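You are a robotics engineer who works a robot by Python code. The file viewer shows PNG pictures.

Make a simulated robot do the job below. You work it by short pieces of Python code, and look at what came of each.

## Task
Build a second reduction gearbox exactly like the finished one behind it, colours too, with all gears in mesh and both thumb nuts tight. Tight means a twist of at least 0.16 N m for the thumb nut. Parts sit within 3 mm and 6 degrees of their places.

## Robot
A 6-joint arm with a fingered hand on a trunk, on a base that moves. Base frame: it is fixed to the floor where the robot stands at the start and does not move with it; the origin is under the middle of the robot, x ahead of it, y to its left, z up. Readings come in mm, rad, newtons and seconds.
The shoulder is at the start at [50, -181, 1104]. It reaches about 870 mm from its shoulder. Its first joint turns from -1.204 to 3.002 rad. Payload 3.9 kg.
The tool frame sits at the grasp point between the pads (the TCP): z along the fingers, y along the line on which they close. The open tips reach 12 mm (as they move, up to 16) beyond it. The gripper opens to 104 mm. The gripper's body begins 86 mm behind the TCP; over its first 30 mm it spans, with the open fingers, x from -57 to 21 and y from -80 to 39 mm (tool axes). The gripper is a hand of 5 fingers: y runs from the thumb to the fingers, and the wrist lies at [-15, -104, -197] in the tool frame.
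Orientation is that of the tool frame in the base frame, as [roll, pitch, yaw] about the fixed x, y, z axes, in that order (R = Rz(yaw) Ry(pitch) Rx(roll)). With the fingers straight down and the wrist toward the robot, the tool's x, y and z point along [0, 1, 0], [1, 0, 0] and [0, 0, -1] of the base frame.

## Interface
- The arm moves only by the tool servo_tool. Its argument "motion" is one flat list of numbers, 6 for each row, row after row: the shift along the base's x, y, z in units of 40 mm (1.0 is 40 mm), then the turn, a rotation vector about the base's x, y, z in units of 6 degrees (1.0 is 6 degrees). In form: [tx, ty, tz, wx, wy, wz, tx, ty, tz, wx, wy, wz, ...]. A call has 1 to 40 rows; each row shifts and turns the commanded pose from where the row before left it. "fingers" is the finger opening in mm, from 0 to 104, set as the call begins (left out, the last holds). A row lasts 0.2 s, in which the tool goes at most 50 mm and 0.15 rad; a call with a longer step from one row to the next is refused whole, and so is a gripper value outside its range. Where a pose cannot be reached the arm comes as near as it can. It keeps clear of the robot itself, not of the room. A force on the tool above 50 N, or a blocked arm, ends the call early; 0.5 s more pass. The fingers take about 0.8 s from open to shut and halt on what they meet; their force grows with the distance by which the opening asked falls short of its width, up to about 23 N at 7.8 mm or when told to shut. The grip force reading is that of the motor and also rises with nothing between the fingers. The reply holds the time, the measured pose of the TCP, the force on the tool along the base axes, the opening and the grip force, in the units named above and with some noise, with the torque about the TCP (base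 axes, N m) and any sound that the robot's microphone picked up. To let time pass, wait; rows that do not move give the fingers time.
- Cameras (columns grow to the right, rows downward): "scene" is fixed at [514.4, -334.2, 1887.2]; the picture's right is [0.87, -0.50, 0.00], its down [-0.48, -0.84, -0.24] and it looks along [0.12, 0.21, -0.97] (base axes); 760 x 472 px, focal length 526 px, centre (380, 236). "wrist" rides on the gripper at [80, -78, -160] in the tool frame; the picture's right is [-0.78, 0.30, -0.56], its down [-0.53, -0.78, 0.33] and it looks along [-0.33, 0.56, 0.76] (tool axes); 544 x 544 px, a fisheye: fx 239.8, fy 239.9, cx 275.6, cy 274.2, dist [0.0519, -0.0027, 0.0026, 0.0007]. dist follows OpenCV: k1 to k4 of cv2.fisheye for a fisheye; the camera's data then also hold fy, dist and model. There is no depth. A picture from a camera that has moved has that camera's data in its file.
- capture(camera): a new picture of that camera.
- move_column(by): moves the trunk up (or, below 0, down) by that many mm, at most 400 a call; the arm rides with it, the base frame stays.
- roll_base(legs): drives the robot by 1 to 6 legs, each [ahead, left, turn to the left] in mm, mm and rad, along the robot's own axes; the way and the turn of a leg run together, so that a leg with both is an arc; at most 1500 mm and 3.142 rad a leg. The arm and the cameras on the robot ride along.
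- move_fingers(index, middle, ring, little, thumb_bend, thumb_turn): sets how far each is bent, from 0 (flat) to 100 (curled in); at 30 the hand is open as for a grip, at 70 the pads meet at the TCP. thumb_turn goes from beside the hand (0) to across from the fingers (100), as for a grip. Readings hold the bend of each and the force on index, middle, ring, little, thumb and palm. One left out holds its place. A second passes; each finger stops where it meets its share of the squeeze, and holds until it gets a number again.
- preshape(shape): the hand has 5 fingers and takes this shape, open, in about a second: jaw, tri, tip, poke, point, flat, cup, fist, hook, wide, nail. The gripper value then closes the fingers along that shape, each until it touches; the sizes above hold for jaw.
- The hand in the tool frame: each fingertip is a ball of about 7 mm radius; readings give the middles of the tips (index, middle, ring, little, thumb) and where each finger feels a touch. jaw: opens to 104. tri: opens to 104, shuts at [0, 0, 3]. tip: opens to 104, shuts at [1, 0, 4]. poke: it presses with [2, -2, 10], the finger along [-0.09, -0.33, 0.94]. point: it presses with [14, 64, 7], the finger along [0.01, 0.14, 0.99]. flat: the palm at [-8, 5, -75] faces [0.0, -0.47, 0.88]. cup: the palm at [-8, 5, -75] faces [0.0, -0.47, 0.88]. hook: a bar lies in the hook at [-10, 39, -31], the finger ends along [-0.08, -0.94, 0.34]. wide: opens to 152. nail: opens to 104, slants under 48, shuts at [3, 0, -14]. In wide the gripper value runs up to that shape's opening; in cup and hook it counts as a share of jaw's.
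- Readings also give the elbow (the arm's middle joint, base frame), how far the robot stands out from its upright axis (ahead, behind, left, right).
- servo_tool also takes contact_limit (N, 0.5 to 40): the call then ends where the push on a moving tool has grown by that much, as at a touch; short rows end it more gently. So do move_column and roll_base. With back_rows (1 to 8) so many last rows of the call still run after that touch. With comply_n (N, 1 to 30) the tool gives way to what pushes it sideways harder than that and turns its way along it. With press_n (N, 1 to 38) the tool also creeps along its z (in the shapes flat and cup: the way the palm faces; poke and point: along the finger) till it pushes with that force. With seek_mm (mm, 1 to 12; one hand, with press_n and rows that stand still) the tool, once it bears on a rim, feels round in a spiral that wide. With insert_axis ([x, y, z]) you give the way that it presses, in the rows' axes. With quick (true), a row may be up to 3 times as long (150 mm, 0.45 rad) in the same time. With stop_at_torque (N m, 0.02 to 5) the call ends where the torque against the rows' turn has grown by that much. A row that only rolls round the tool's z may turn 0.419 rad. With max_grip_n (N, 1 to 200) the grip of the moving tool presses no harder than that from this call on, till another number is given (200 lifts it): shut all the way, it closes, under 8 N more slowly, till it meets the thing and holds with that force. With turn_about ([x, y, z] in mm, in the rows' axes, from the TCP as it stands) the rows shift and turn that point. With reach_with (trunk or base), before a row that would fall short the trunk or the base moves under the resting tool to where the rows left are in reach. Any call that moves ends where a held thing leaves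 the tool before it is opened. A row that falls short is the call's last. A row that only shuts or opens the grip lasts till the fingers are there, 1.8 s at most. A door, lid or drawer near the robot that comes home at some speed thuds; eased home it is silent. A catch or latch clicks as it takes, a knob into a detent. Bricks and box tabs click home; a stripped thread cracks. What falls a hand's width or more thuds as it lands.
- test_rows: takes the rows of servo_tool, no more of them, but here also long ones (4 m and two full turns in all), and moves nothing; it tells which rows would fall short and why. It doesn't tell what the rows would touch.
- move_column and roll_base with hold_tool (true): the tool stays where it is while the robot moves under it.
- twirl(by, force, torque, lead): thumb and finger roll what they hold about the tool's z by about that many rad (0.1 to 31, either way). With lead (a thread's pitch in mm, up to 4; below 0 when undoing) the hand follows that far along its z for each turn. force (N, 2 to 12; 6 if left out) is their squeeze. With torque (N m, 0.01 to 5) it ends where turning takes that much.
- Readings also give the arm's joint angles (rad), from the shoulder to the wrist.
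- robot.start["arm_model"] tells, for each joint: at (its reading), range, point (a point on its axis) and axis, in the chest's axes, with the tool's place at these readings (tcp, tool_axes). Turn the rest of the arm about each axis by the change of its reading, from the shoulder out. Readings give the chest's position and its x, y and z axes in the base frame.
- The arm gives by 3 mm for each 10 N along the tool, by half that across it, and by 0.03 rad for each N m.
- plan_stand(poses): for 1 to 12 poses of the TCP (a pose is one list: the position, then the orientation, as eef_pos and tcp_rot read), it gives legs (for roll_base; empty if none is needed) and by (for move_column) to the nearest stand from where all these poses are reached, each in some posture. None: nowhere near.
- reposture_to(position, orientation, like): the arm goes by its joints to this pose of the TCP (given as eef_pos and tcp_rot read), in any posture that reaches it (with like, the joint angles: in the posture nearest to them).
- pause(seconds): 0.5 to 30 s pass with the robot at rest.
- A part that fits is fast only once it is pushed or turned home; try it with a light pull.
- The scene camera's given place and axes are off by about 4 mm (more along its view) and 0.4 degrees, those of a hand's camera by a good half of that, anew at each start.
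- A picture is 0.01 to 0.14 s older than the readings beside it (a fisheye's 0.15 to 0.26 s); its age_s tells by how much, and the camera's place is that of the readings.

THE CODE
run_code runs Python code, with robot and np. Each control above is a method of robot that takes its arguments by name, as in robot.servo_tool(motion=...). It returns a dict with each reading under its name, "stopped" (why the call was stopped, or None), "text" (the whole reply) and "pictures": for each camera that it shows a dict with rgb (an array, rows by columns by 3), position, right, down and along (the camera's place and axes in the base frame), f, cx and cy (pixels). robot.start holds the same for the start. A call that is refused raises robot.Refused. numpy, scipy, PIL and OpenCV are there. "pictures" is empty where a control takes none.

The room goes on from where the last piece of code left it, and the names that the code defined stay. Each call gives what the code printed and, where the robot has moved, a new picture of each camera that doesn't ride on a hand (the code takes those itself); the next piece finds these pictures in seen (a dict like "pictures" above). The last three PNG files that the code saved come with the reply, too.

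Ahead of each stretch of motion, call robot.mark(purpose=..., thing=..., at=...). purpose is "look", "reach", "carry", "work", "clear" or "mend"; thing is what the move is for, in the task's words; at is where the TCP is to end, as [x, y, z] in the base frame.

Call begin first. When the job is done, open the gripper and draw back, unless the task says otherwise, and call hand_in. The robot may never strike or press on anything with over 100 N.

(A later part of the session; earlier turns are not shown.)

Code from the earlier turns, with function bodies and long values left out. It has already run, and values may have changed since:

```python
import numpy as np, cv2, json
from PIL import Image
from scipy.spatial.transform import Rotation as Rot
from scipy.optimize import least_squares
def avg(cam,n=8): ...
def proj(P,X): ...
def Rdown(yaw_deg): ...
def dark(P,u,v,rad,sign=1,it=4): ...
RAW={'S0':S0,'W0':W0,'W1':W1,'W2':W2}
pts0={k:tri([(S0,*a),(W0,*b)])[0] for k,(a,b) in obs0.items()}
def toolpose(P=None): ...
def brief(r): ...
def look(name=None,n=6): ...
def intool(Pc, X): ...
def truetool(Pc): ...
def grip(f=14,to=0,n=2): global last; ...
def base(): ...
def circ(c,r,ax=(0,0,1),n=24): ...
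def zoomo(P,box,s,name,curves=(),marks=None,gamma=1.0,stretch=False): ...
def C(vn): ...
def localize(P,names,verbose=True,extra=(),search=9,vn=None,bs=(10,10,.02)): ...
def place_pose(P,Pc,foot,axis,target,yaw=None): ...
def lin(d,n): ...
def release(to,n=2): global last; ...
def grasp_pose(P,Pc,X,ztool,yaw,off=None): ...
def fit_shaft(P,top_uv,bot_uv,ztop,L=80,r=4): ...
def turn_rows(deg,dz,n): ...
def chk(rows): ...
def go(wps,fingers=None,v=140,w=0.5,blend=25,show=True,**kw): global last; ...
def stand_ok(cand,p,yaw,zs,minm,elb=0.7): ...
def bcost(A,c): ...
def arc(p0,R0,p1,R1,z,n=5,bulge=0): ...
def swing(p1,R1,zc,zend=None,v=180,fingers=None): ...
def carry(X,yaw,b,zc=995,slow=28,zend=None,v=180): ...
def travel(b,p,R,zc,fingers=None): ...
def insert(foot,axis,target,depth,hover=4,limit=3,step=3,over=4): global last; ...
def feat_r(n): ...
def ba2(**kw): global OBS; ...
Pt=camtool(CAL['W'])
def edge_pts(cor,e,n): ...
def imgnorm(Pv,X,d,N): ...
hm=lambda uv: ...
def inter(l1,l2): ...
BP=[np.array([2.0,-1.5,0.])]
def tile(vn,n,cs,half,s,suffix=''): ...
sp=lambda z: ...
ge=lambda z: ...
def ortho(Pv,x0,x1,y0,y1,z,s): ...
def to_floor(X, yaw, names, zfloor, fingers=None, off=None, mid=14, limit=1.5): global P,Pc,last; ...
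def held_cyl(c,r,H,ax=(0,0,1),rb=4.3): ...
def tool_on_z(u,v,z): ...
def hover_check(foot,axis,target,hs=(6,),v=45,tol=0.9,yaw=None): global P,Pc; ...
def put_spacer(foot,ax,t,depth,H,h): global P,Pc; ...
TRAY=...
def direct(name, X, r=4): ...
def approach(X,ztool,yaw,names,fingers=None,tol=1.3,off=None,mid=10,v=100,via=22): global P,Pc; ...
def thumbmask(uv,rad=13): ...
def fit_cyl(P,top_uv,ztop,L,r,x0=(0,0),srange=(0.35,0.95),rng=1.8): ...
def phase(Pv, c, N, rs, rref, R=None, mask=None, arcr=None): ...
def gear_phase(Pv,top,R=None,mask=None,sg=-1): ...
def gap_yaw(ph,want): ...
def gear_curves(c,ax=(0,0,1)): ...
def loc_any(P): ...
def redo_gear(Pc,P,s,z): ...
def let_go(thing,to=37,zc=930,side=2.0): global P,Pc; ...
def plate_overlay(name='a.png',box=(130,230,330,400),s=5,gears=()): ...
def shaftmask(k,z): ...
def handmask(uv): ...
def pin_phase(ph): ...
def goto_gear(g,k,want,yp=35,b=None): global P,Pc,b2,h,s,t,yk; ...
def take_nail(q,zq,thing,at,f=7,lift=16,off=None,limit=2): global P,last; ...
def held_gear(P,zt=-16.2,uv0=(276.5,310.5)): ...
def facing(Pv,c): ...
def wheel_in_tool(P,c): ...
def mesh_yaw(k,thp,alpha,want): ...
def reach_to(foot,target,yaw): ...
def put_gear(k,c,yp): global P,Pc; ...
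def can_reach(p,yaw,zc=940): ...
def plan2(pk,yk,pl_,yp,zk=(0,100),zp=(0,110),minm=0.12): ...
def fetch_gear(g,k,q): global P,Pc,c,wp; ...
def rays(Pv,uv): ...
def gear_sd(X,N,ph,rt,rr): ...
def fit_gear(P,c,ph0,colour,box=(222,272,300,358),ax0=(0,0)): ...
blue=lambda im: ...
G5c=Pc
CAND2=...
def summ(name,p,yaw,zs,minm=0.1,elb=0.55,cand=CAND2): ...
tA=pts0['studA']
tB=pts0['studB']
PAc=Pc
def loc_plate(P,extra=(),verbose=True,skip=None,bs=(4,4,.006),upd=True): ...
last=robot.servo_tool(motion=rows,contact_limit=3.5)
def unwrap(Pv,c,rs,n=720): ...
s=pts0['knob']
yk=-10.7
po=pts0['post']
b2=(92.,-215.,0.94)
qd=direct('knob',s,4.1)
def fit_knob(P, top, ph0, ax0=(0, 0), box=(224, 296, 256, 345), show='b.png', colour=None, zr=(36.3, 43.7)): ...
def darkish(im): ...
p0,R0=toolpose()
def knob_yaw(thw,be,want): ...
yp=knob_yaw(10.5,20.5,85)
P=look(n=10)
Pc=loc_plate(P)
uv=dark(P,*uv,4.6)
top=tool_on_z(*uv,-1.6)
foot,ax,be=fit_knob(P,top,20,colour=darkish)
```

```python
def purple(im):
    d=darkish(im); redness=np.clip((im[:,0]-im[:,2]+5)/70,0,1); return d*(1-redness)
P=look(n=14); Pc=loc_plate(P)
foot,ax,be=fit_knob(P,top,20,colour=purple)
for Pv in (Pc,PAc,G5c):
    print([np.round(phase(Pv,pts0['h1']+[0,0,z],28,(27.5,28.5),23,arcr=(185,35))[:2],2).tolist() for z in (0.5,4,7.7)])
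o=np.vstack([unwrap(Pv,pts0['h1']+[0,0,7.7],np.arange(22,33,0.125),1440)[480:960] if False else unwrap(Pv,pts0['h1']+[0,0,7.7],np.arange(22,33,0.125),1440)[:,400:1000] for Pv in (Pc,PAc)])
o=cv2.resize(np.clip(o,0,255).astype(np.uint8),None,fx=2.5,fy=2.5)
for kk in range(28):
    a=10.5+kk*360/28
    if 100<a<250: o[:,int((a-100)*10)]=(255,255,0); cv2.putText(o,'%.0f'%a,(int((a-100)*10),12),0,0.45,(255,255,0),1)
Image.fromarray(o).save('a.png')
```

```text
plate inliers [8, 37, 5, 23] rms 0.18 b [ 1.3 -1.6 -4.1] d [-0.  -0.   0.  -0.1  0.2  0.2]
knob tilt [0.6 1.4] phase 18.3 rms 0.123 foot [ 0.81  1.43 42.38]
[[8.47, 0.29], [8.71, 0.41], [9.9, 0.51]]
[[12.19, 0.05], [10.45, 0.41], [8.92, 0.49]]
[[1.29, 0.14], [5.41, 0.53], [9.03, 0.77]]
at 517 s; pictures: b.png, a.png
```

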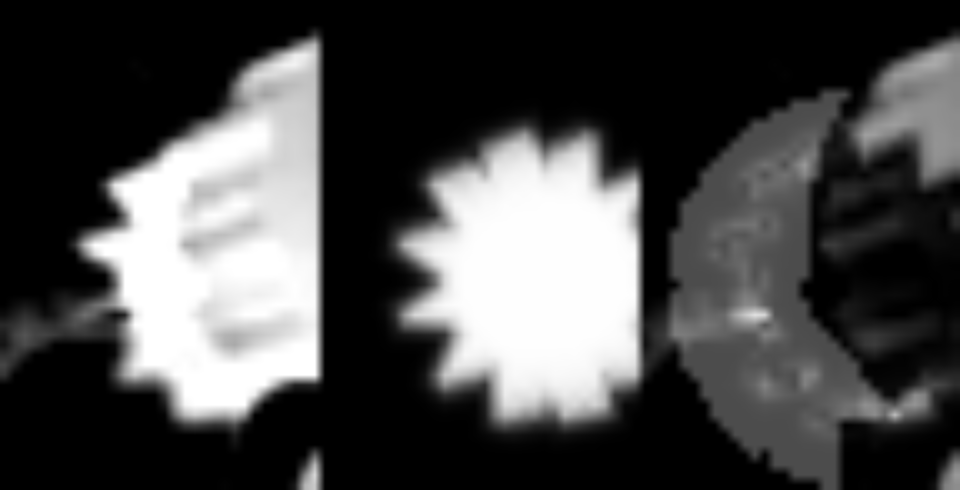

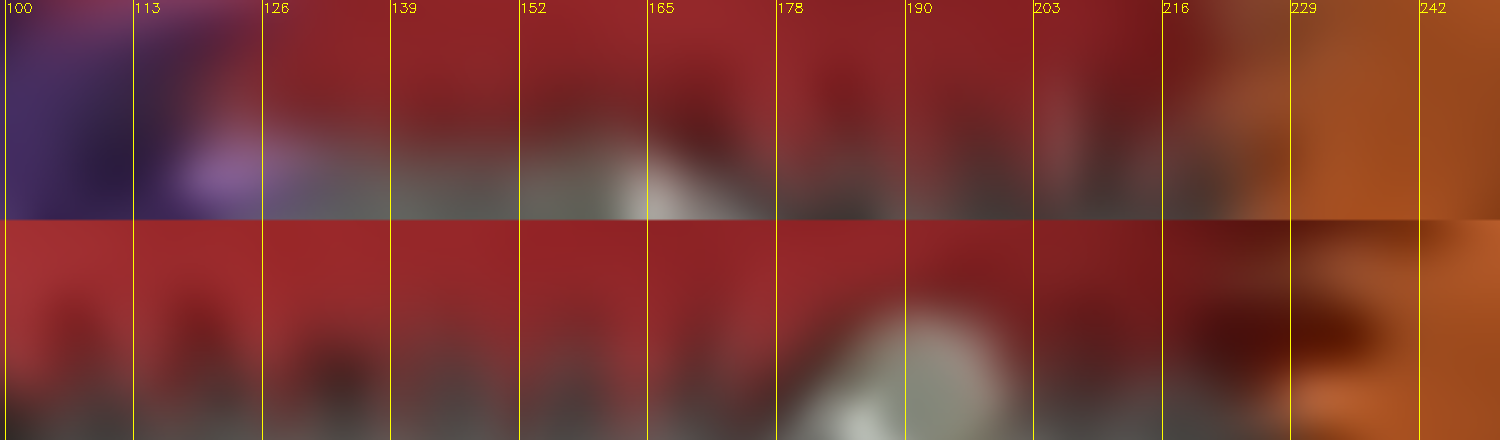

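```python
yp=knob_yaw(10.5,19,88); print(yp, reach_to(foot,np.r_[po[:2],838],yp))
pc,Rw=place_pose(P,Pc,foot,ax,po+[0,0,6],yp); go([(pc,Rw)],v=60,w=0.25)
P=look(n=12); Pc=loc_plate(P); uv=dark(P,*uv,4.6); top=tool_on_z(*uv,-1.6)
foot,ax,be=fit_knob(P,top,19,ax0=ax[:2],colour=purple)
pt,Rt=truetool(Pc); e=pt+Rt@foot-po; print('foot-target',e,'axis',(100*Rt@ax).round(1),'yaw',np.degrees(np.arctan2(Rt[1,1],Rt[0,1])))
zoomo(P,(180,260,310,400),7,'a.png',held_cyl(top,17,14,ax)+[proj(Pt,circ(foot,13.6,ax))]+[proj(Pc,circ(pts0[n],3,n=10)) for n in ('studA','post','t1','t2','t3')]+[proj(Pc,circ(np.r_[po[:2],840.5],4,n=10))],marks=Pc['edges'],gamma=0.8)
```

```text
92.57599247457247 True
t 518.5 pos [568.0, 160.3, 929.7] rot [-3.118, 0.016, -3.092] F [0.7, -0.6, -0.6] T [0.01, 0.02, 0.04] gap 30.1 grip 6.8 stopped None
    ['touch: [[0.8, 16.4, 3.9], -, -, -, [0.1, -19.4, 3.0]]', "joints allow a turn about the tool's z of: [0.698, -1.047]", 'stops so far: 1']
plate inliers [5, 39, 0, 15] rms 0.16 b [ 2.9 -1.3 -1.3] d [-0.3  0.2  0.4  0.6 -0.9  0.5]
knob tilt [1.1 0.7] phase 19.4 rms 0.203 foot [ 1.25  1.03 42.39]
foot-target [ 0.1  -1.8   5.87] axis [  -0.4   -1.2 -100. ] yaw 92.78471981061766
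at 519 s; pictures: scene, b.png, a.png
```

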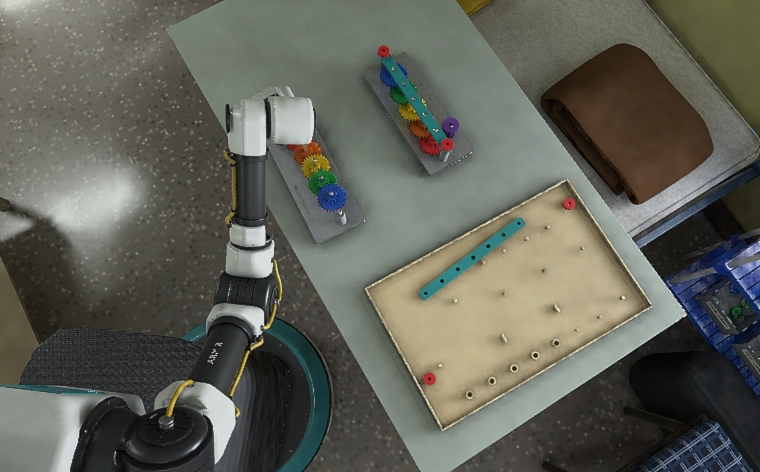

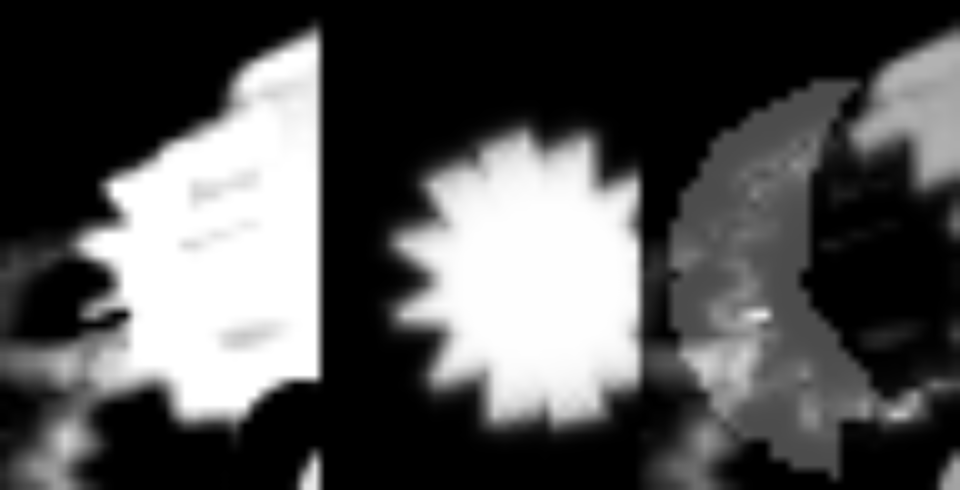

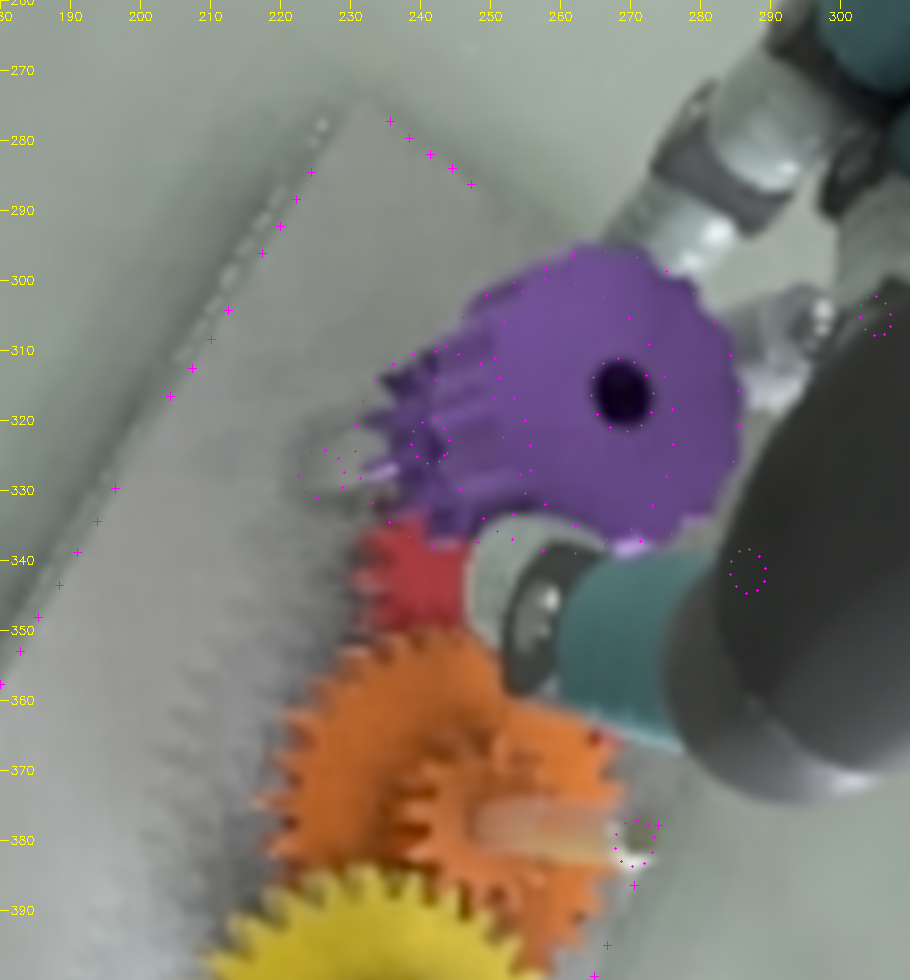

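```python
RAW['KN']=P; KNc=Pc
p0,R0=toolpose(); rows=lin([-0.4,1.6,-3],2)+lin([0,0,-8],4)+lin([0,0,-22],5)+lin([0,0,-18],9); assert chk(rows)
last=robot.servo_tool(motion=rows,contact_limit=2.5); brief(last); p1,_=toolpose(); print('down',p0-p1,'of ~45',last['finger forces'])
P=look(); Pc=loc_plate(P); pt,Rt=truetool(Pc); uv=dark(P,*uv,4.6); top=tool_on_z(*uv,-1.6); print('top',pt+Rt@top)
zoomo(P,(180,260,310,400),7,'a.png',[proj(Pc,circ(np.r_[po[:2],884.5],17)),proj(Pc,circ(np.r_[po[:2],840.5],13.6))],gamma=0.8)
```

```text
t 523.1 pos [568.1, 162.1, 881.2] rot [-3.118, 0.014, -3.092] F [1.0, 0.3, 0.6] T [0.02, -0.02, 0.02] gap 29.1 grip 7.0 stopped stopped in row 20: the force on the tool changed by as much as was asked; the commanded pose now lies on the row's line, as far along as the tool got
    ['touch: [[2.1, 16.9, 4.6], -, -, -, [-0.2, -18.7, 2.8]]', "joints allow a turn about the tool's z of: [0.698, -1.222]", 'stops so far: 1', "stopped in row 20: the force on the tool changed by as much as was asked; the commanded pose now lies on the row's line, as far along as the tool got"]
down [ 1.04 -2.88 47.93] of ~45 [6.8, 0.0, 0.1, 0.0, 6.4, 0.1]
plate inliers [1, 38, 0, 5] rms 0.14 b [ 4.1 -3.3 -2.6] d [-0.1  0.1  0.2  0.  -0.3  0.2]
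top [571.64 160.15 882.01]
at 523 s; pictures: scene, a.png
```

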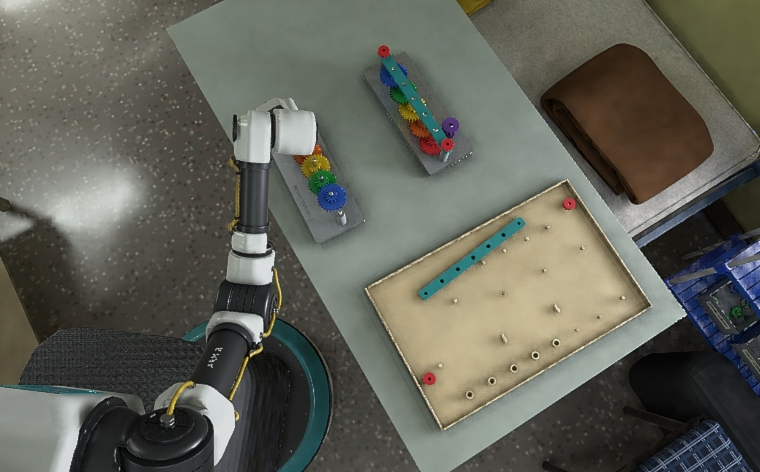

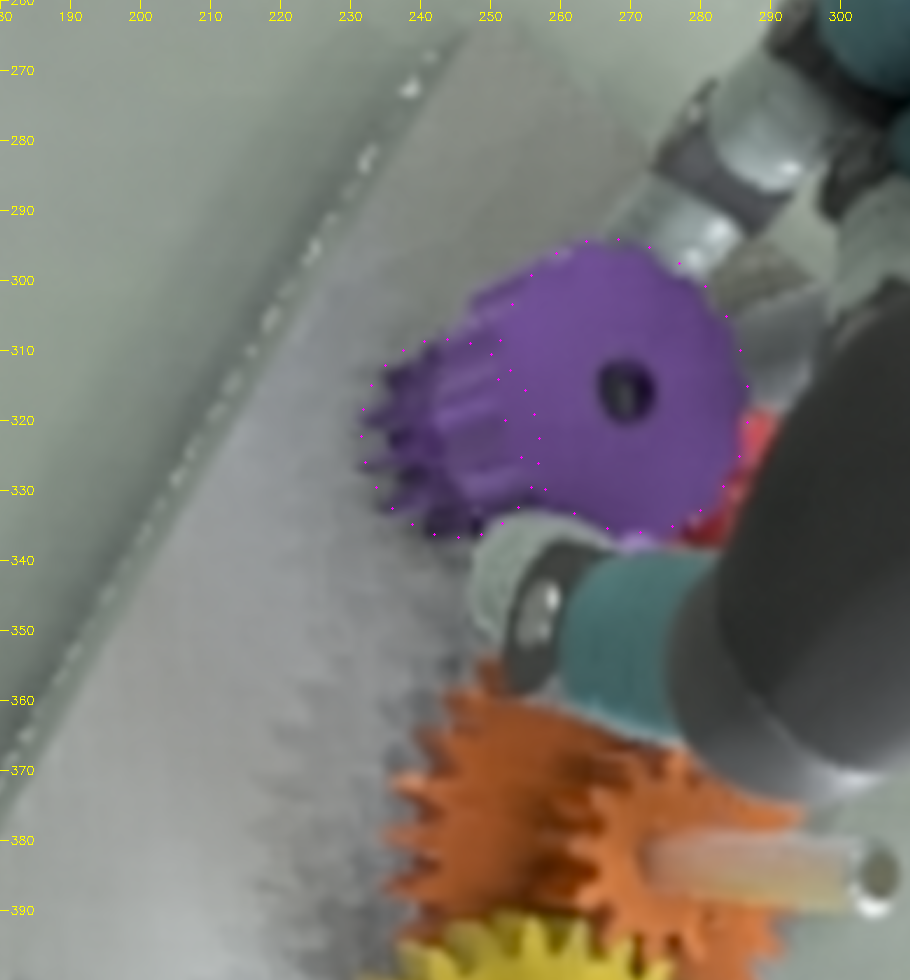

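```python
p0,R0=toolpose(); robot.mark(purpose='clear',thing='purple knob',at=[float(p0[0]),float(p0[1]),945.]); release(44)
p0,R0=toolpose(); go([(p0+[0,0,25],R0),(np.r_[p0[:2],945],Rdown(85))],v=110,blend=6)
BP[0]=np.array([2.,-1.5,-0.002]); P=look(n=10); Pc=loc_plate(P); RAW['KN2']=P; KN2c=Pc
zoomo(P,(170,270,310,440),6,'a.png',[proj(Pc,circ(np.r_[po[:2],884.5],17)),proj(Pc,circ(np.r_[po[:2],840.5],13.6))]+[proj(Pc,circ(pts0[n],3,n=10)) for n in ('studA','t1','t2','t3')],gamma=0.8)
```

```text
t 524.6 pos [568.1, 162.1, 881.0] rot [-3.118, 0.014, -3.092] F [0.3, 0.2, 0.8] T [0.0, -0.04, 0.03] gap 44.5 grip 0.1 stopped None
    ['mean force: [-0.09, 0.13, 0.11]', "joints allow a turn about the tool's z of: [0.698, -1.222]", 'stops so far: 1']
t 526.1 pos [567.5, 163.1, 945.5] rot [-3.141, -0.003, 3.052] F [0.2, 0.4, -1.1] T [0.0, 0.0, 0.01] gap 44.5 grip 0.1 stopped None
    ["joints allow a turn about the tool's z of: [0.698, -1.047]", 'stops so far: 1']
plate inliers [10, 42, 4, 11] rms 0.18 b [ 2.3 -2.1  4.5] d [ 0.   0.  -0.  -0.1 -0.8 -0.6]
at 526 s; pictures: scene, a.png
```

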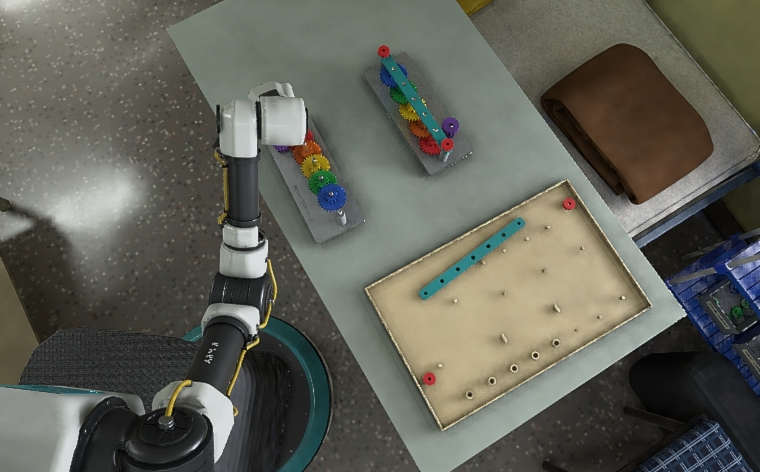

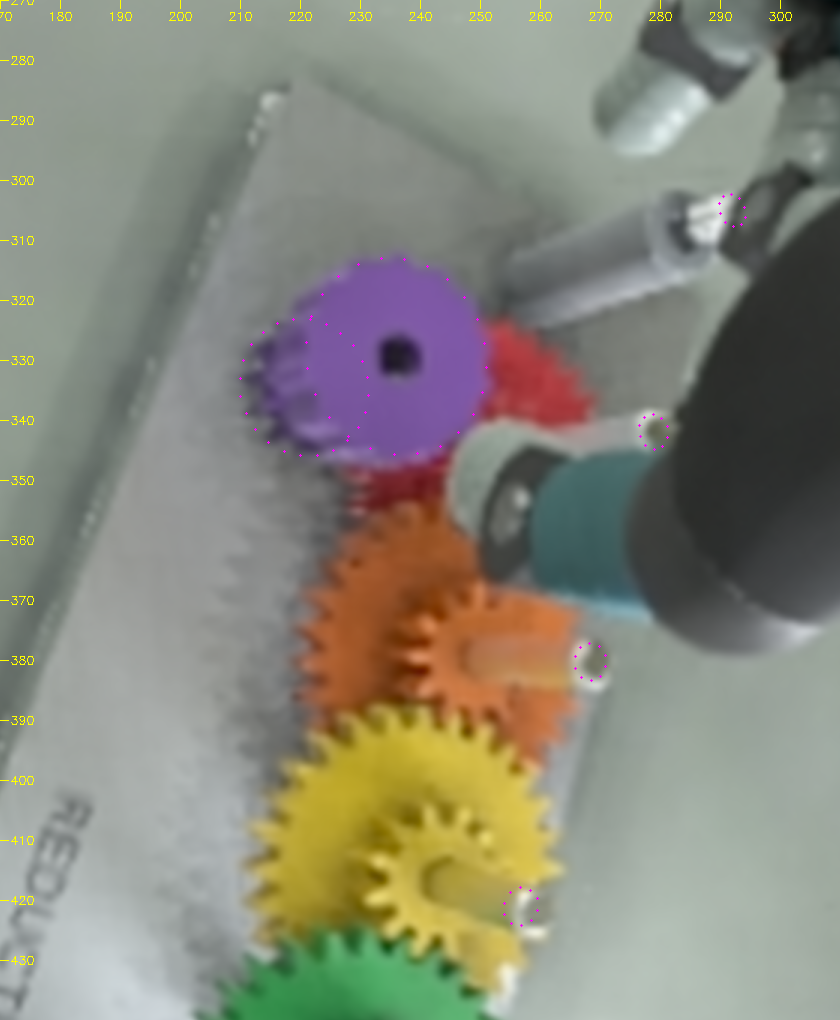

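```python
S4=avg('scene',12); Sc=dict(C('S2')); Sc['rgb']=S4['rgb']
def topview(Pv,x0,x1,y0,y1,z,s=4):
    xs=np.arange(x0,x1,1/s); ys=np.arange(y1,y0,-1/s); X=np.stack(np.meshgrid(xs,ys),-1).reshape(-1,2)
    uv=proj(Pv,np.c_[X,np.full(len(X),z)]).reshape(len(ys),len(xs),2).astype(np.float32)
    o=np.clip(cv2.remap(Pv['rgb'].astype(np.float32),uv[...,0],uv[...,1],cv2.INTER_CUBIC),0,255).astype(np.uint8).copy()
    for x in range(int(np.ceil(x0/10)*10),int(x1),10): cv2.line(o,(int((x-x0)*s),0),(int((x-x0)*s),6),(255,255,0),1); (x%20==0) and cv2.putText(o,str(x),(int((x-x0)*s)-12,18),0,0.4,(255,0,0),1)
    for y in range(int(np.ceil(y0/10)*10),int(y1),10): cv2.line(o,(0,int((y1-y)*s)),(6,int((y1-y)*s)),(255,255,0),1); (y%20==0) and cv2.putText(o,str(y),(8,int((y1-y)*s)+4),0,0.4,(255,0,0),1)
    return o
for n in RAW:
    try:
        Pv=C(n); print(n,Pv['position'].round(),proj(Pv,pts0['br4'])[0].round())
    except Exception as e: pass
ims=[topview(Sc,740,880,-310,-180,831.8,4)]+[topview(C(n),740,880,-310,-180,831.8,4) for n in ('W14','W15','W16')]
Image.fromarray(np.vstack([np.hstack(ims[:2]),np.hstack(ims[2:])])).save('a.png')
# index finger joints in nail shape, on the plane x=4
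o=np.array(Pt['position'])
for uvj in [(284,286),(290,268),(305,250),(268,340),(256,366)]:
    d=rays(Pt,[uvj])[0]; print(uvj,(o+d*(4-o[0])/d[0]).round(1))
```

```text
S0 [ 517. -335. 1884.] [473. 257.]
W0 [ 296. -204. 1226.] [258. 182.]
W1 [ 270. -205. 1364.] [228. 218.]
W2 [ 542. -341. 1192.] [160. 199.]
W3 [ 567. -374. 1093.] [146. 156.]
W4 [ 605. -350. 1046.] [ 61. 153.]
W5 [ 547.  203. 1154.] [372. 326.]
W6 [ 523.  239. 1069.] [408. 322.]
W7 [ 657. -356. 1102.] [ 50. 218.]
W8 [ 711. -362. 1105.] [ 31. 265.]
W9 [ 491.  123. 1040.] [408. 376.]
W10 [ 758. -361. 1108.] [ 23. 310.]
W11 [ 507.   84. 1086.] [389. 364.]
W12 [ 808. -360. 1109.] [ 14. 359.]
W13 [ 508.   43. 1085.] [382. 349.]
S2 [ 517. -335. 1884.] [473. 257.]
W14 [ 944. -301. 1110.] [ 54. 484.]
W15 [ 892. -187. 1108.] [141. 464.]
W16 [ 730.  -43. 1119.] [286. 380.]
(284, 286) [  4.   23.1 -16.5]
(290, 268) [  4.   41.9 -16.4]
(305, 250) [  4.   54.5 -31.8]
(268, 340) [  4.  -24.7 -20. ]
(256, 366) [  4.  -44.  -15.8]
at 526 s; pictures: a.png
```

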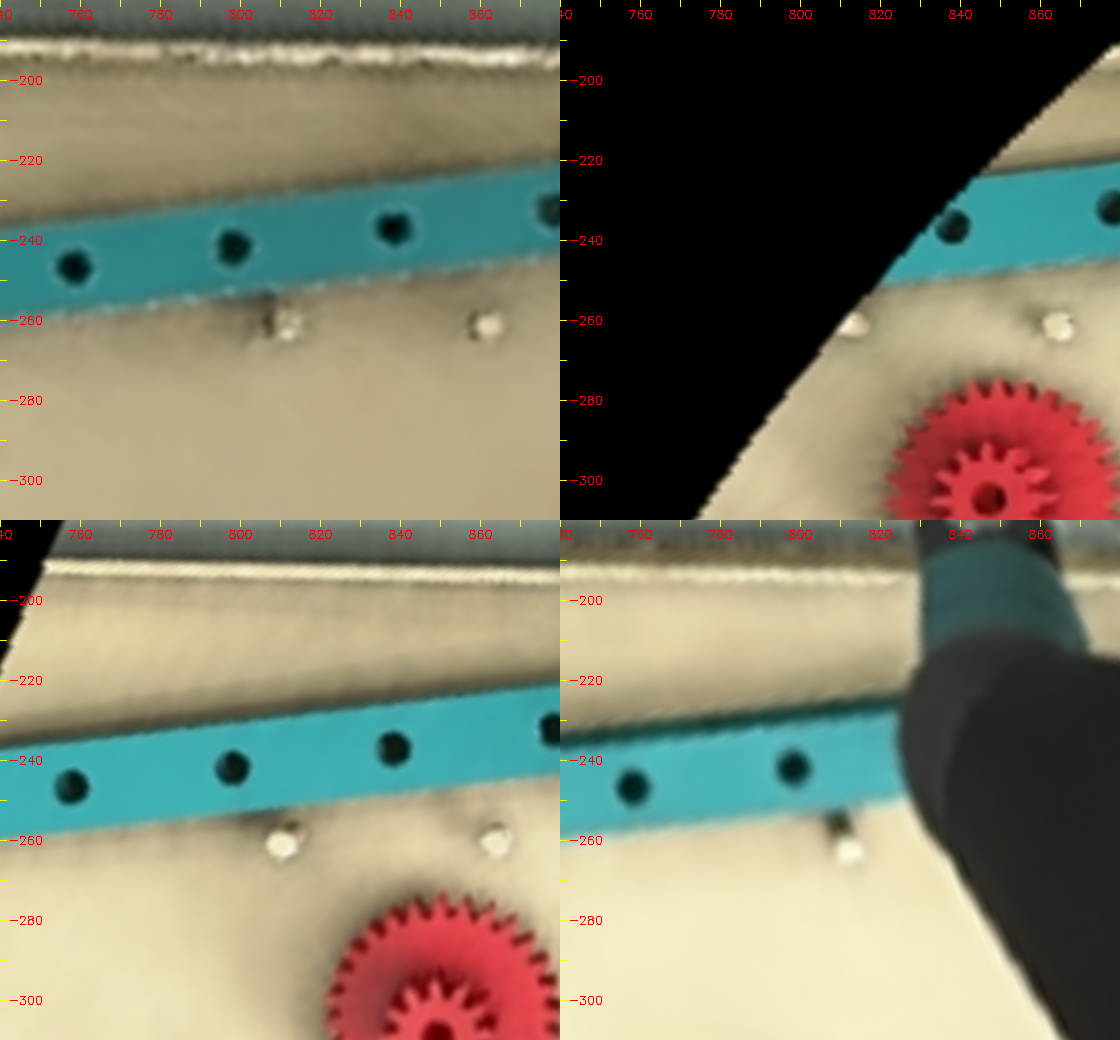

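```python
o1=zoomo(RAW['G5'],(262,225,322,305),11,None,gamma=0.7); o2=zoomo(RAW['PB3'],(262,225,322,305),11,None,gamma=0.7)
Image.fromarray(np.hstack([o1,o2])).save('a.png')
o1=zoomo(RAW['G5'],(240,325,300,395),11,None,gamma=0.7); o2=zoomo(RAW['PB3'],(240,325,300,395),11,None,gamma=0.7)
Image.fromarray(np.hstack([o1,o2])).save('b.png')
```

```text
at 526 s; pictures: a.png, b.png
```

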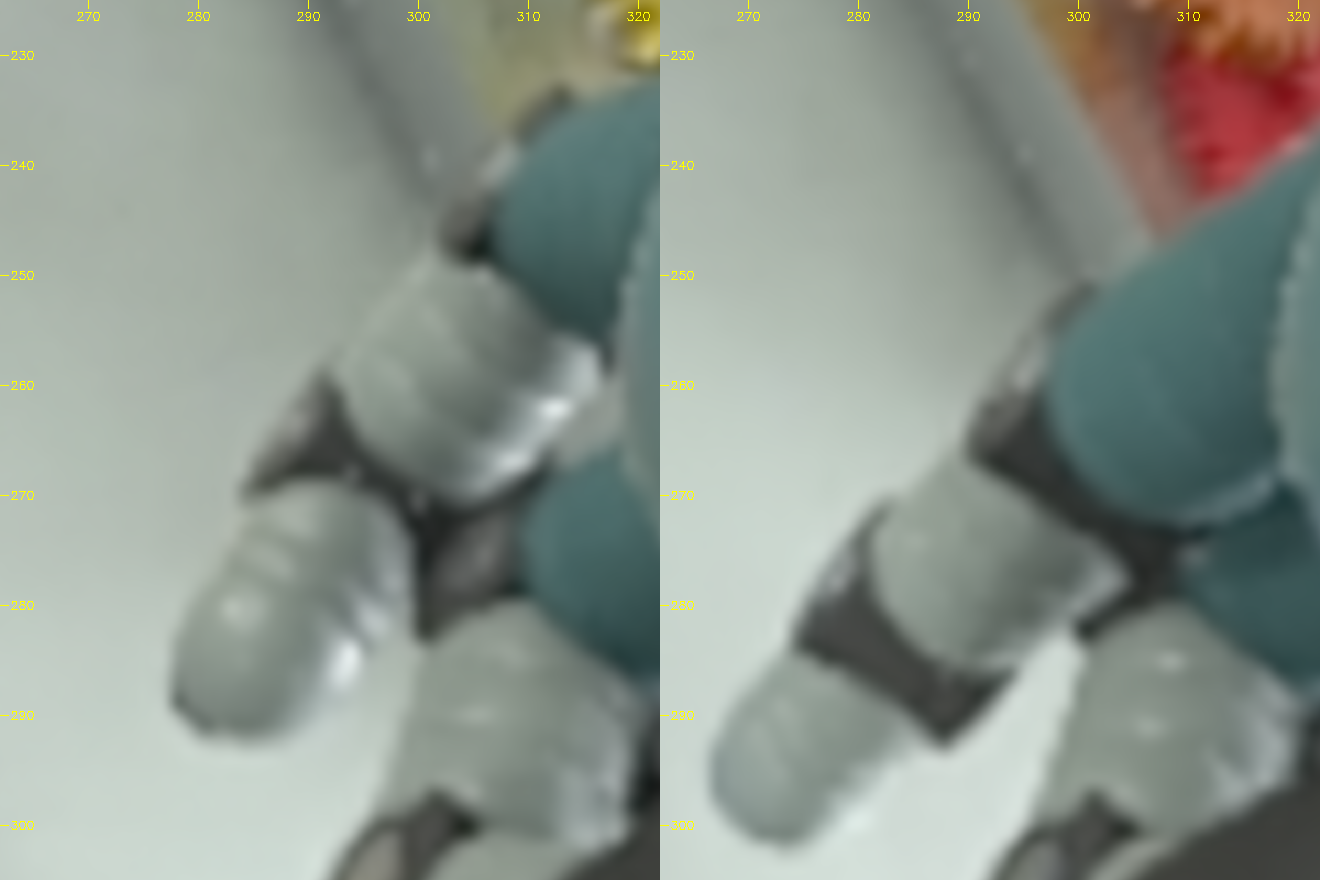

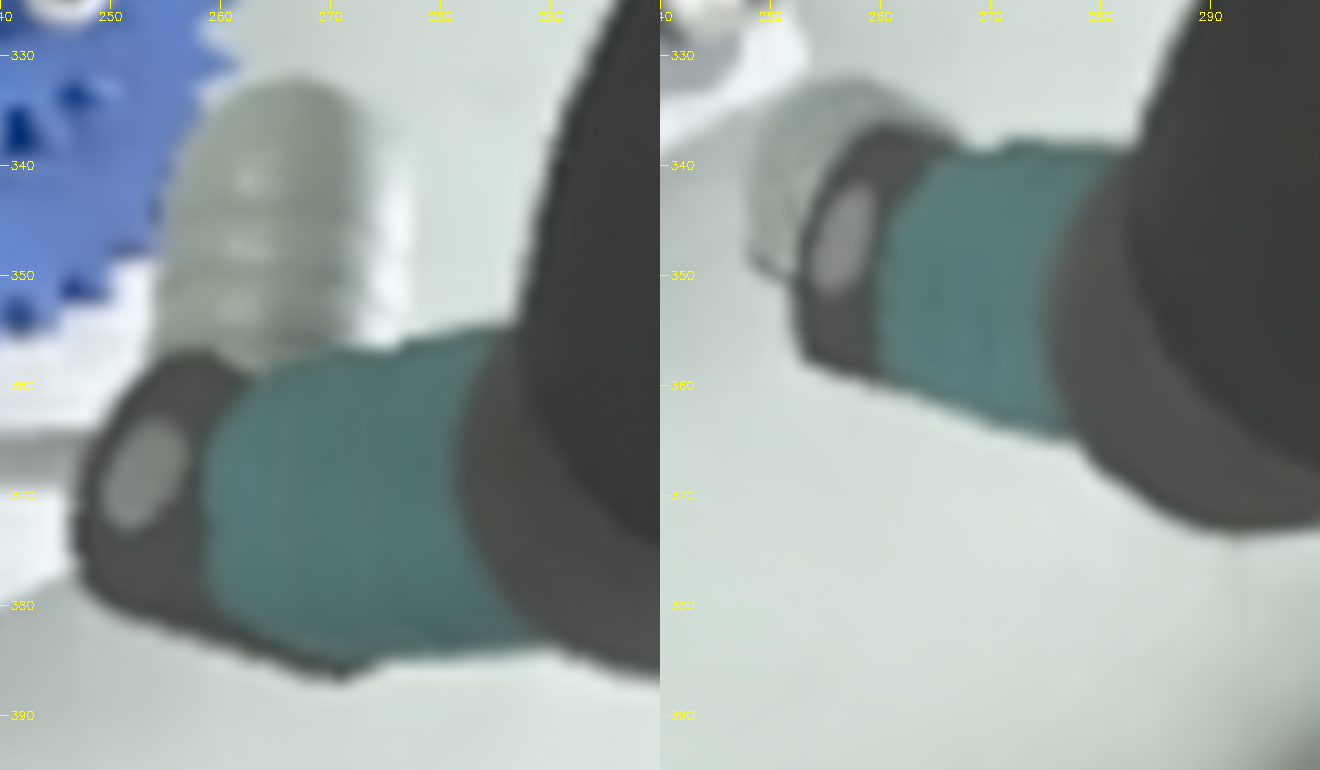

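```python
o=np.array(Pt['position'])
def onx(uvj,x):
    d=rays(Pt,[uvj])[0]; return o+d*(x-o[0])/d[0]
for x in (8,10,12,14,16):
    dn,pn,dt,pt_=[onx(u,x+e) for u,e in (((288.3,265),0),((307.5,240),1),((278.5,277.5),0),((295.5,258.5),1))]
    tn=np.array([26.9,-12.6]); tt=np.array([23.7,5])
    print(x,'nail DIP',dn[1:].round(1),'PIP',pn[1:].round(1),'len %.1f %.1f'%(np.linalg.norm(dn[1:]-tn),np.linalg.norm((pn-dn)[1:])),'| tip DIP',dt[1:].round(1),'PIP',pt_[1:].round(1),'len %.1f %.1f'%(np.linalg.norm(dt[1:]-tt),np.linalg.norm((pt_-dt)[1:])))
    print('     thumb IP',onx((253.3,368),x+1)[1:].round(1),onx((256.8,346.8),x+1)[1:].round(1))
print(onx((284.3,285.7),3),onx((273,295.5),0.7))
```

```text
8 nail DIP [ 40.9 -19.5] PIP [ 57.4 -39.6] len 15.7 25.9 | tip DIP [31.7 -9.9] PIP [ 42.2 -29.8] len 16.9 22.5
     thumb IP [-47.6 -22.8] [-31.9 -17.2]
10 nail DIP [ 37.6 -23.5] PIP [ 53.5 -43.1] len 15.3 25.2 | tip DIP [ 28.7 -14.1] PIP [ 38.8 -33.6] len 19.8 21.9
     thumb IP [-48.4 -26.7] [-33.2 -21.3]
12 nail DIP [ 34.3 -27.5] PIP [ 49.7 -46.5] len 16.6 24.5 | tip DIP [ 25.6 -18.4] PIP [ 35.4 -37.3] len 23.5 21.3
     thumb IP [-49.3 -30.7] [-34.5 -25.4]
14 nail DIP [ 31.  -31.5] PIP [ 45.9 -50. ] len 19.3 23.8 | tip DIP [ 22.6 -22.6] PIP [ 32.  -41.1] len 27.6 20.7
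     thumb IP [-50.2 -34.6] [-35.8 -29.5]
16 nail DIP [ 27.6 -35.4] PIP [ 42.  -53.4] len 22.8 23.0 | tip DIP [ 19.5 -26.9] PIP [ 28.6 -44.8] len 32.1 20.1
     thumb IP [-51.  -38.6] [-37.1 -33.6]
[  3.    24.6  -14.95] [ 0.7  22.3   3.66]
at 526 s; pictures: none, as the robot has not moved
```

```python
s=pts0['br4']; d=pts0['br7']-pts0['br1']; yk=np.degrees(np.arctan2(d[1],d[0]))+90; d2=tA-tB; yp=np.degrees(np.arctan2(d2[1],d2[0]))-90; mid=(tA+tB)/2
print(yk,yp,np.linalg.norm(d[:2]),np.linalg.norm(d2[:2]),mid,base())
c0=base()
ok,mm,Q,el=stand_ok(CAND2,[s[0],s[1],814],yk,(110,0),0.1,0.6); print(ok.sum())
for i in np.where(ok)[0][np.argsort(bcost(CAND2[ok],c0))][:8]: print(CAND2[i].round(2),Q[i].round(2),el[i].round())
okk=ok
ok,mm,Q,el=stand_ok(CAND2,[mid[0],mid[1],886],yp,(60,0),0.1,0.6); print(ok.sum(),(ok&okk).sum())
for i in np.where(ok)[0][np.argsort(bcost(CAND2[ok],np.array([150,-300,0.7])))][:12]: print(CAND2[i].round(2),Q[i].round(2),el[i].round())
```

```text
96.6195232959414 -2.289011392466449 246.119012482491 245.15154648215199 [607.28  77.79 912.02] [  95.7  -215.      0.94]
825
[  68.   -230.      0.94] [ 0.6   0.92  0.73  1.38 -1.44 -1.43] [ 517. -369. 1078.]
[  85.   -210.      0.89] [ 0.5   0.92  0.89  1.43 -1.43 -1.37] [ 516. -385. 1067.]
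[  85.   -250.      0.94] [ 0.45  0.94  0.95  1.45 -1.38 -1.29] [ 521. -413. 1064.]
[  85.   -230.      0.89] [ 0.53  0.89  0.9   1.38 -1.43 -1.34] [ 517. -393. 1062.]
[  68.   -250.      0.94] [ 0.63  0.88  0.73  1.33 -1.43 -1.41] [ 517. -376. 1075.]
[  68.   -210.      0.89] [ 0.73  0.87  0.62  1.28 -1.47 -1.52] [ 518. -344. 1086.]
[ 102.   -210.      0.84] [ 0.46  0.89  1.02  1.4  -1.43 -1.3 ] [ 517. -403. 1054.]
[  68.   -230.      0.89] [ 0.74  0.83  0.63  1.24 -1.47 -1.48] [ 517. -353. 1082.]
1360 9
[ 102.   -290.      1.09] [ 0.6  -0.1   1.38 -0.68 -1.63  1.02] [ 334. -163.  969.]
[ 102.   -310.      1.09] [ 0.65 -0.12  1.29 -0.69 -1.61  1.05] [ 336. -169.  980.]
[  85.   -270.      1.04] [ 0.6  -0.11  1.39 -0.66 -1.61  0.98] [ 322. -154.  969.]
[  68.   -250.      0.99] [ 0.6  -0.11  1.38 -0.65 -1.58  0.94] [ 311. -145.  970.]
[  17.   -250.      0.89] [ 0.75 -0.12  1.12 -0.62 -1.46  0.94] [ 290. -140. 1003.]
[  34.   -270.      0.94] [ 0.74 -0.11  1.14 -0.63 -1.49  0.98] [ 300. -149. 1000.]
[   0.   -230.      0.84] [ 0.77 -0.12  1.1  -0.61 -1.43  0.91] [ 280. -130. 1007.]
[  51.   -230.      0.94] [ 0.61 -0.11  1.37 -0.63 -1.56  0.9 ] [ 300. -136.  972.]
[  51.   -290.      0.99] [ 0.73 -0.11  1.15 -0.65 -1.51  1.01] [ 311. -158.  998.]
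[ 119.   -310.      1.14] [ 0.6  -0.1   1.38 -0.69 -1.66  1.06] [ 346. -171.  969.]
[ 119.   -290.      1.14] [ 0.55 -0.09  1.47 -0.68 -1.68  1.03] [ 345. -165.  959.]
[ 153.   -310.      1.19] [ 0.54 -0.12  1.48 -0.73 -1.71  1.07] [ 359. -173.  958.]
at 526 s; pictures: none, as the robot has not moved
```

```python
cand=np.array([(x,y,th) for x in np.arange(60,171,10.) for y in np.arange(-310,-130,10.) for th in np.arange(0.8,1.3,0.03)])
ok1,m1,Q1,e1=stand_ok(cand,[s[0],s[1],814],yk,(110,0),0.1,0.6); ok2,m2,Q2,e2=stand_ok(cand,[mid[0],mid[1],886],yp,(60,0),0.1,0.6)
b=ok1&ok2
for i in np.where(b)[0][np.argsort(bcost(cand[b],c0))][:14]: print(cand[i].round(2),Q1[i].round(2),Q2[i].round(2),e2[i].round())
print(stand_ok(c0,[s[0],s[1],814],yk,(110,0),0.1,0.6)); print(stand_ok(c0,[mid[0],mid[1],886],yp,(60,0),0.1,0.6))
print(can_reach([s[0],s[1],812],yk,945))
```

```text
[  60.   -240.      0.98] [ 0.63  0.94  0.65  1.37 -1.43 -1.47] [ 0.6  -0.09  1.39 -0.63 -1.58  0.93] [ 308. -141.  969.]
[  60.   -250.      0.98] [ 0.65  0.92  0.65  1.35 -1.43 -1.46] [ 0.62 -0.1   1.35 -0.64 -1.57  0.94] [ 308. -144.  974.]
[  60.   -260.      0.98] [ 0.67  0.9   0.65  1.33 -1.42 -1.44] [ 0.64 -0.11  1.31 -0.65 -1.56  0.96] [ 309. -148.  979.]
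[  60.   -270.      0.98] [ 0.69  0.88  0.65  1.3  -1.42 -1.44] [ 0.67 -0.12  1.26 -0.66 -1.54  0.97] [ 310. -151.  985.]
[  60.   -270.      1.01] [ 0.6   0.93  0.7   1.39 -1.4  -1.41] [ 0.65 -0.09  1.29 -0.63 -1.57  0.98] [ 314. -152.  980.]
[  60.   -280.      1.01] [ 0.62  0.92  0.7   1.36 -1.4  -1.4 ] [ 0.68 -0.1   1.25 -0.64 -1.55  1.  ] [ 315. -156.  986.]
[  60.   -290.      1.01] [ 0.65  0.9   0.69  1.33 -1.4  -1.39] [ 0.7  -0.11  1.2  -0.65 -1.54  1.01] [ 316. -159.  992.]
[  60.   -300.      1.01] [ 0.68  0.88  0.68  1.3  -1.4  -1.39] [ 0.73 -0.11  1.15 -0.66 -1.52  1.03] [ 317. -162.  998.]
[  60.   -310.      1.01] [ 0.7   0.86  0.66  1.27 -1.4  -1.38] [ 0.76 -0.12  1.1  -0.66 -1.51  1.05] [ 318. -166. 1005.]
[  60.   -300.      1.04] [ 0.59  0.93  0.73  1.38 -1.38 -1.36] [ 0.71 -0.08  1.19 -0.64 -1.54  1.03] [ 320. -163.  993.]
[  70.   -310.      1.04] [ 0.5   0.94  0.86  1.42 -1.34 -1.27] [ 0.72 -0.11  1.16 -0.66 -1.54  1.05] [ 323. -167.  997.]
[  60.   -310.      1.04] [ 0.62  0.91  0.72  1.35 -1.38 -1.35] [ 0.74 -0.09  1.13 -0.64 -1.53  1.05] [ 321. -166. 1000.]
(array([False]), array([0.69]), array([[ 0.28,  1.04,  1.04,  1.61, -1.31, -1.29]]), array([[ 524.66, -418.99, 1076.15]]))
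(array([False]), array([0.19]), array([[ 0.5 , -0.2 ,  1.53, -0.72, -1.6 ,  0.86]]), array([[ 302.97, -128.17,  955.88]]))
True
at 526 s; pictures: scene
```

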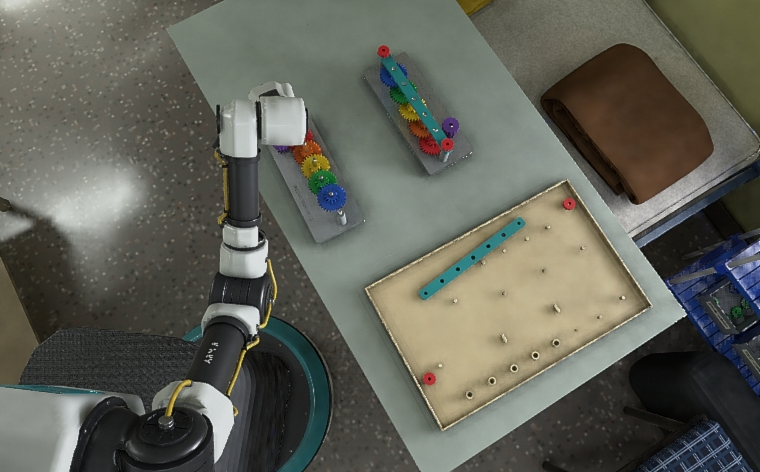

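```python
GB=np.array([0.2,1.6])
robot.mark(purpose='reach',thing='bridge',at=[float(s[0]),float(s[1]),816.])
last=robot.preshape(shape='nail'); brief(last)
travel(None,np.r_[s[:2],885],Rdown(yk),945,fingers=32)
P=look(); Pc=localize(P,TRAY); print(intool(Pc,s))
pc,Rw=grasp_pose(P,Pc,s,-15.5,yk,GB)
go([(pc+[0,0,40],Rw),(pc+[0,0,17],Rw)],v=100,blend=8)
P=look(); Pc=localize(P,TRAY,bs=(3,3,.005)); RAW['B0']=P; B0c=Pc; print(intool(Pc,[pts0['br%d'%j] for j in range(1,8)]),last['fingertips'])
peg=np.array([811.5,-260.5,833.5])
zoomo(P,(130,220,340,440),4.5,'a.png',[proj(Pc,circ(pts0['br%d'%j],4.3,n=12)) for j in range(1,8)]+[proj(Pc,circ(peg,3.5,n=12))],marks=proj(Pt,np.array(last['fingertips'])[[0,4]]))
```

```text
t 527.0 pos [567.6, 162.9, 945.4] rot [-3.141, -0.003, 3.052] F [0.0, 0.5, 0.5] T [-0.01, 0.03, 0.01] gap 103.3 grip 0.1 stopped None
    ['stops so far: 1']
t 531.5 pos [797.1, -242.2, 886.9] rot [3.139, 0.004, -3.025] F [-0.4, -0.4, -0.8] T [-0.02, -0.02, 0.0] gap 32.5 grip 0.1 stopped None
    ["joints allow a turn about the tool's z of: [0.349, -0.698]", 'stops so far: 1']
loc ['br1', 'br2', 'br3', 'br4', 'nut2'] rms 0.14 b [ 2.8 -1.7  0.8] d [-0.3  0.2  0.5 -0.4 -1.1  0.2] []
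[[ 1.21  2.35 54.71]]
Traceback (most recent call last):
  File "code154", line 7, in <module>
    pc,Rw=grasp_pose(P,Pc,s,-15.5,yk,GB)
          ~~~~~~~~~~^^^^^^^^^^^^^^^^^^^^
  File "code30", line 4, in grasp_pose
    Rw=Rdown(yaw); o=(GO if off is None else np.array(off,float))*[1,1,0]+[0,0,ztool]
                     ~~~~~~~~~~~~~~~~~~~~~~~~~~~~~~~~~~~~~~~~~~~~^~~~~~~~
ValueError: operands could not be broadcast together with shapes (2,) (3,)
at 532 s; pictures: scene
```

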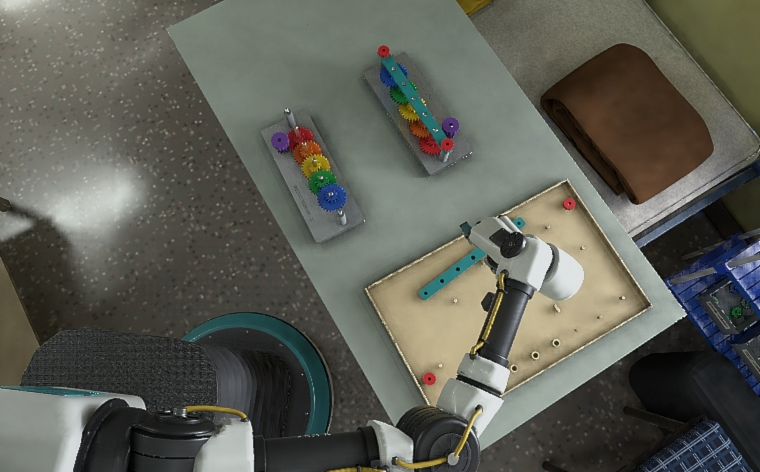

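```python
GB=np.array([0.2,1.6,0.]); RAW['B00']=P; B00c=Pc
peg=np.array([811.5,-260.5,833.5])
zoomo(P,(130,220,340,440),4.5,'b.png',[proj(Pc,circ(pts0['br%d'%j],4.3,n=12)) for j in range(1,8)]+[proj(Pc,circ(peg,3.5,n=12))],marks=proj(Pt,np.array(last['fingertips'])[[0,4]]))
pc,Rw=grasp_pose(P,Pc,s,-15.5,yk,GB)
go([(pc+[0,0,40],Rw),(pc+[0,0,19],Rw)],v=100,blend=8)
P=look(); Pc=localize(P,TRAY,bs=(3,3,.005)); RAW['B0']=P; B0c=Pc; print(intool(Pc,[pts0['br%d'%j] for j in range(1,8)]),last['fingertips'])
zoomo(P,(130,220,340,440),4.5,'a.png',[proj(Pc,circ(pts0['br%d'%j],4.3,n=12)) for j in range(1,8)]+[proj(Pc,circ(peg,3.5,n=12))],marks=proj(Pt,np.array(last['fingertips'])[[0,4]]))
```

```text
t 532.8 pos [795.8, -241.5, 834.8] rot [-3.137, -0.004, -3.024] F [0.3, -0.4, -0.6] T [-0.04, -0.01, 0.03] gap 32.5 grip 0.1 stopped None
    ["joints allow a turn about the tool's z of: [0.524, -0.349]", 'stops so far: 1']
loc ['br1', 'br2', 'br3', 'br4'] rms 0.26 b [ 2.7 -1.2 -0.5] d [-0.1  0.   0.2  0.2 -1.4  1.4] [('br2', [-0.2, 0.5])]
[[ 122.53    1.08    3.88]
 [  80.35    0.41    3.41]
 [  39.94    0.6     3.1 ]
 [  -0.41    0.73    2.83]
 [ -40.9     0.95    2.56]
 [ -81.37    0.96    2.24]
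 [-123.58    0.92    1.93]] [[2.1, 23.2, -13.6], [-8.8, -4.3, -47.3], [-25.5, -7.2, -54.5], [-36.6, -8.7, -62.1], [1.2, -23.9, -15.2]]
at 533 s; pictures: scene, b.png, a.png
```

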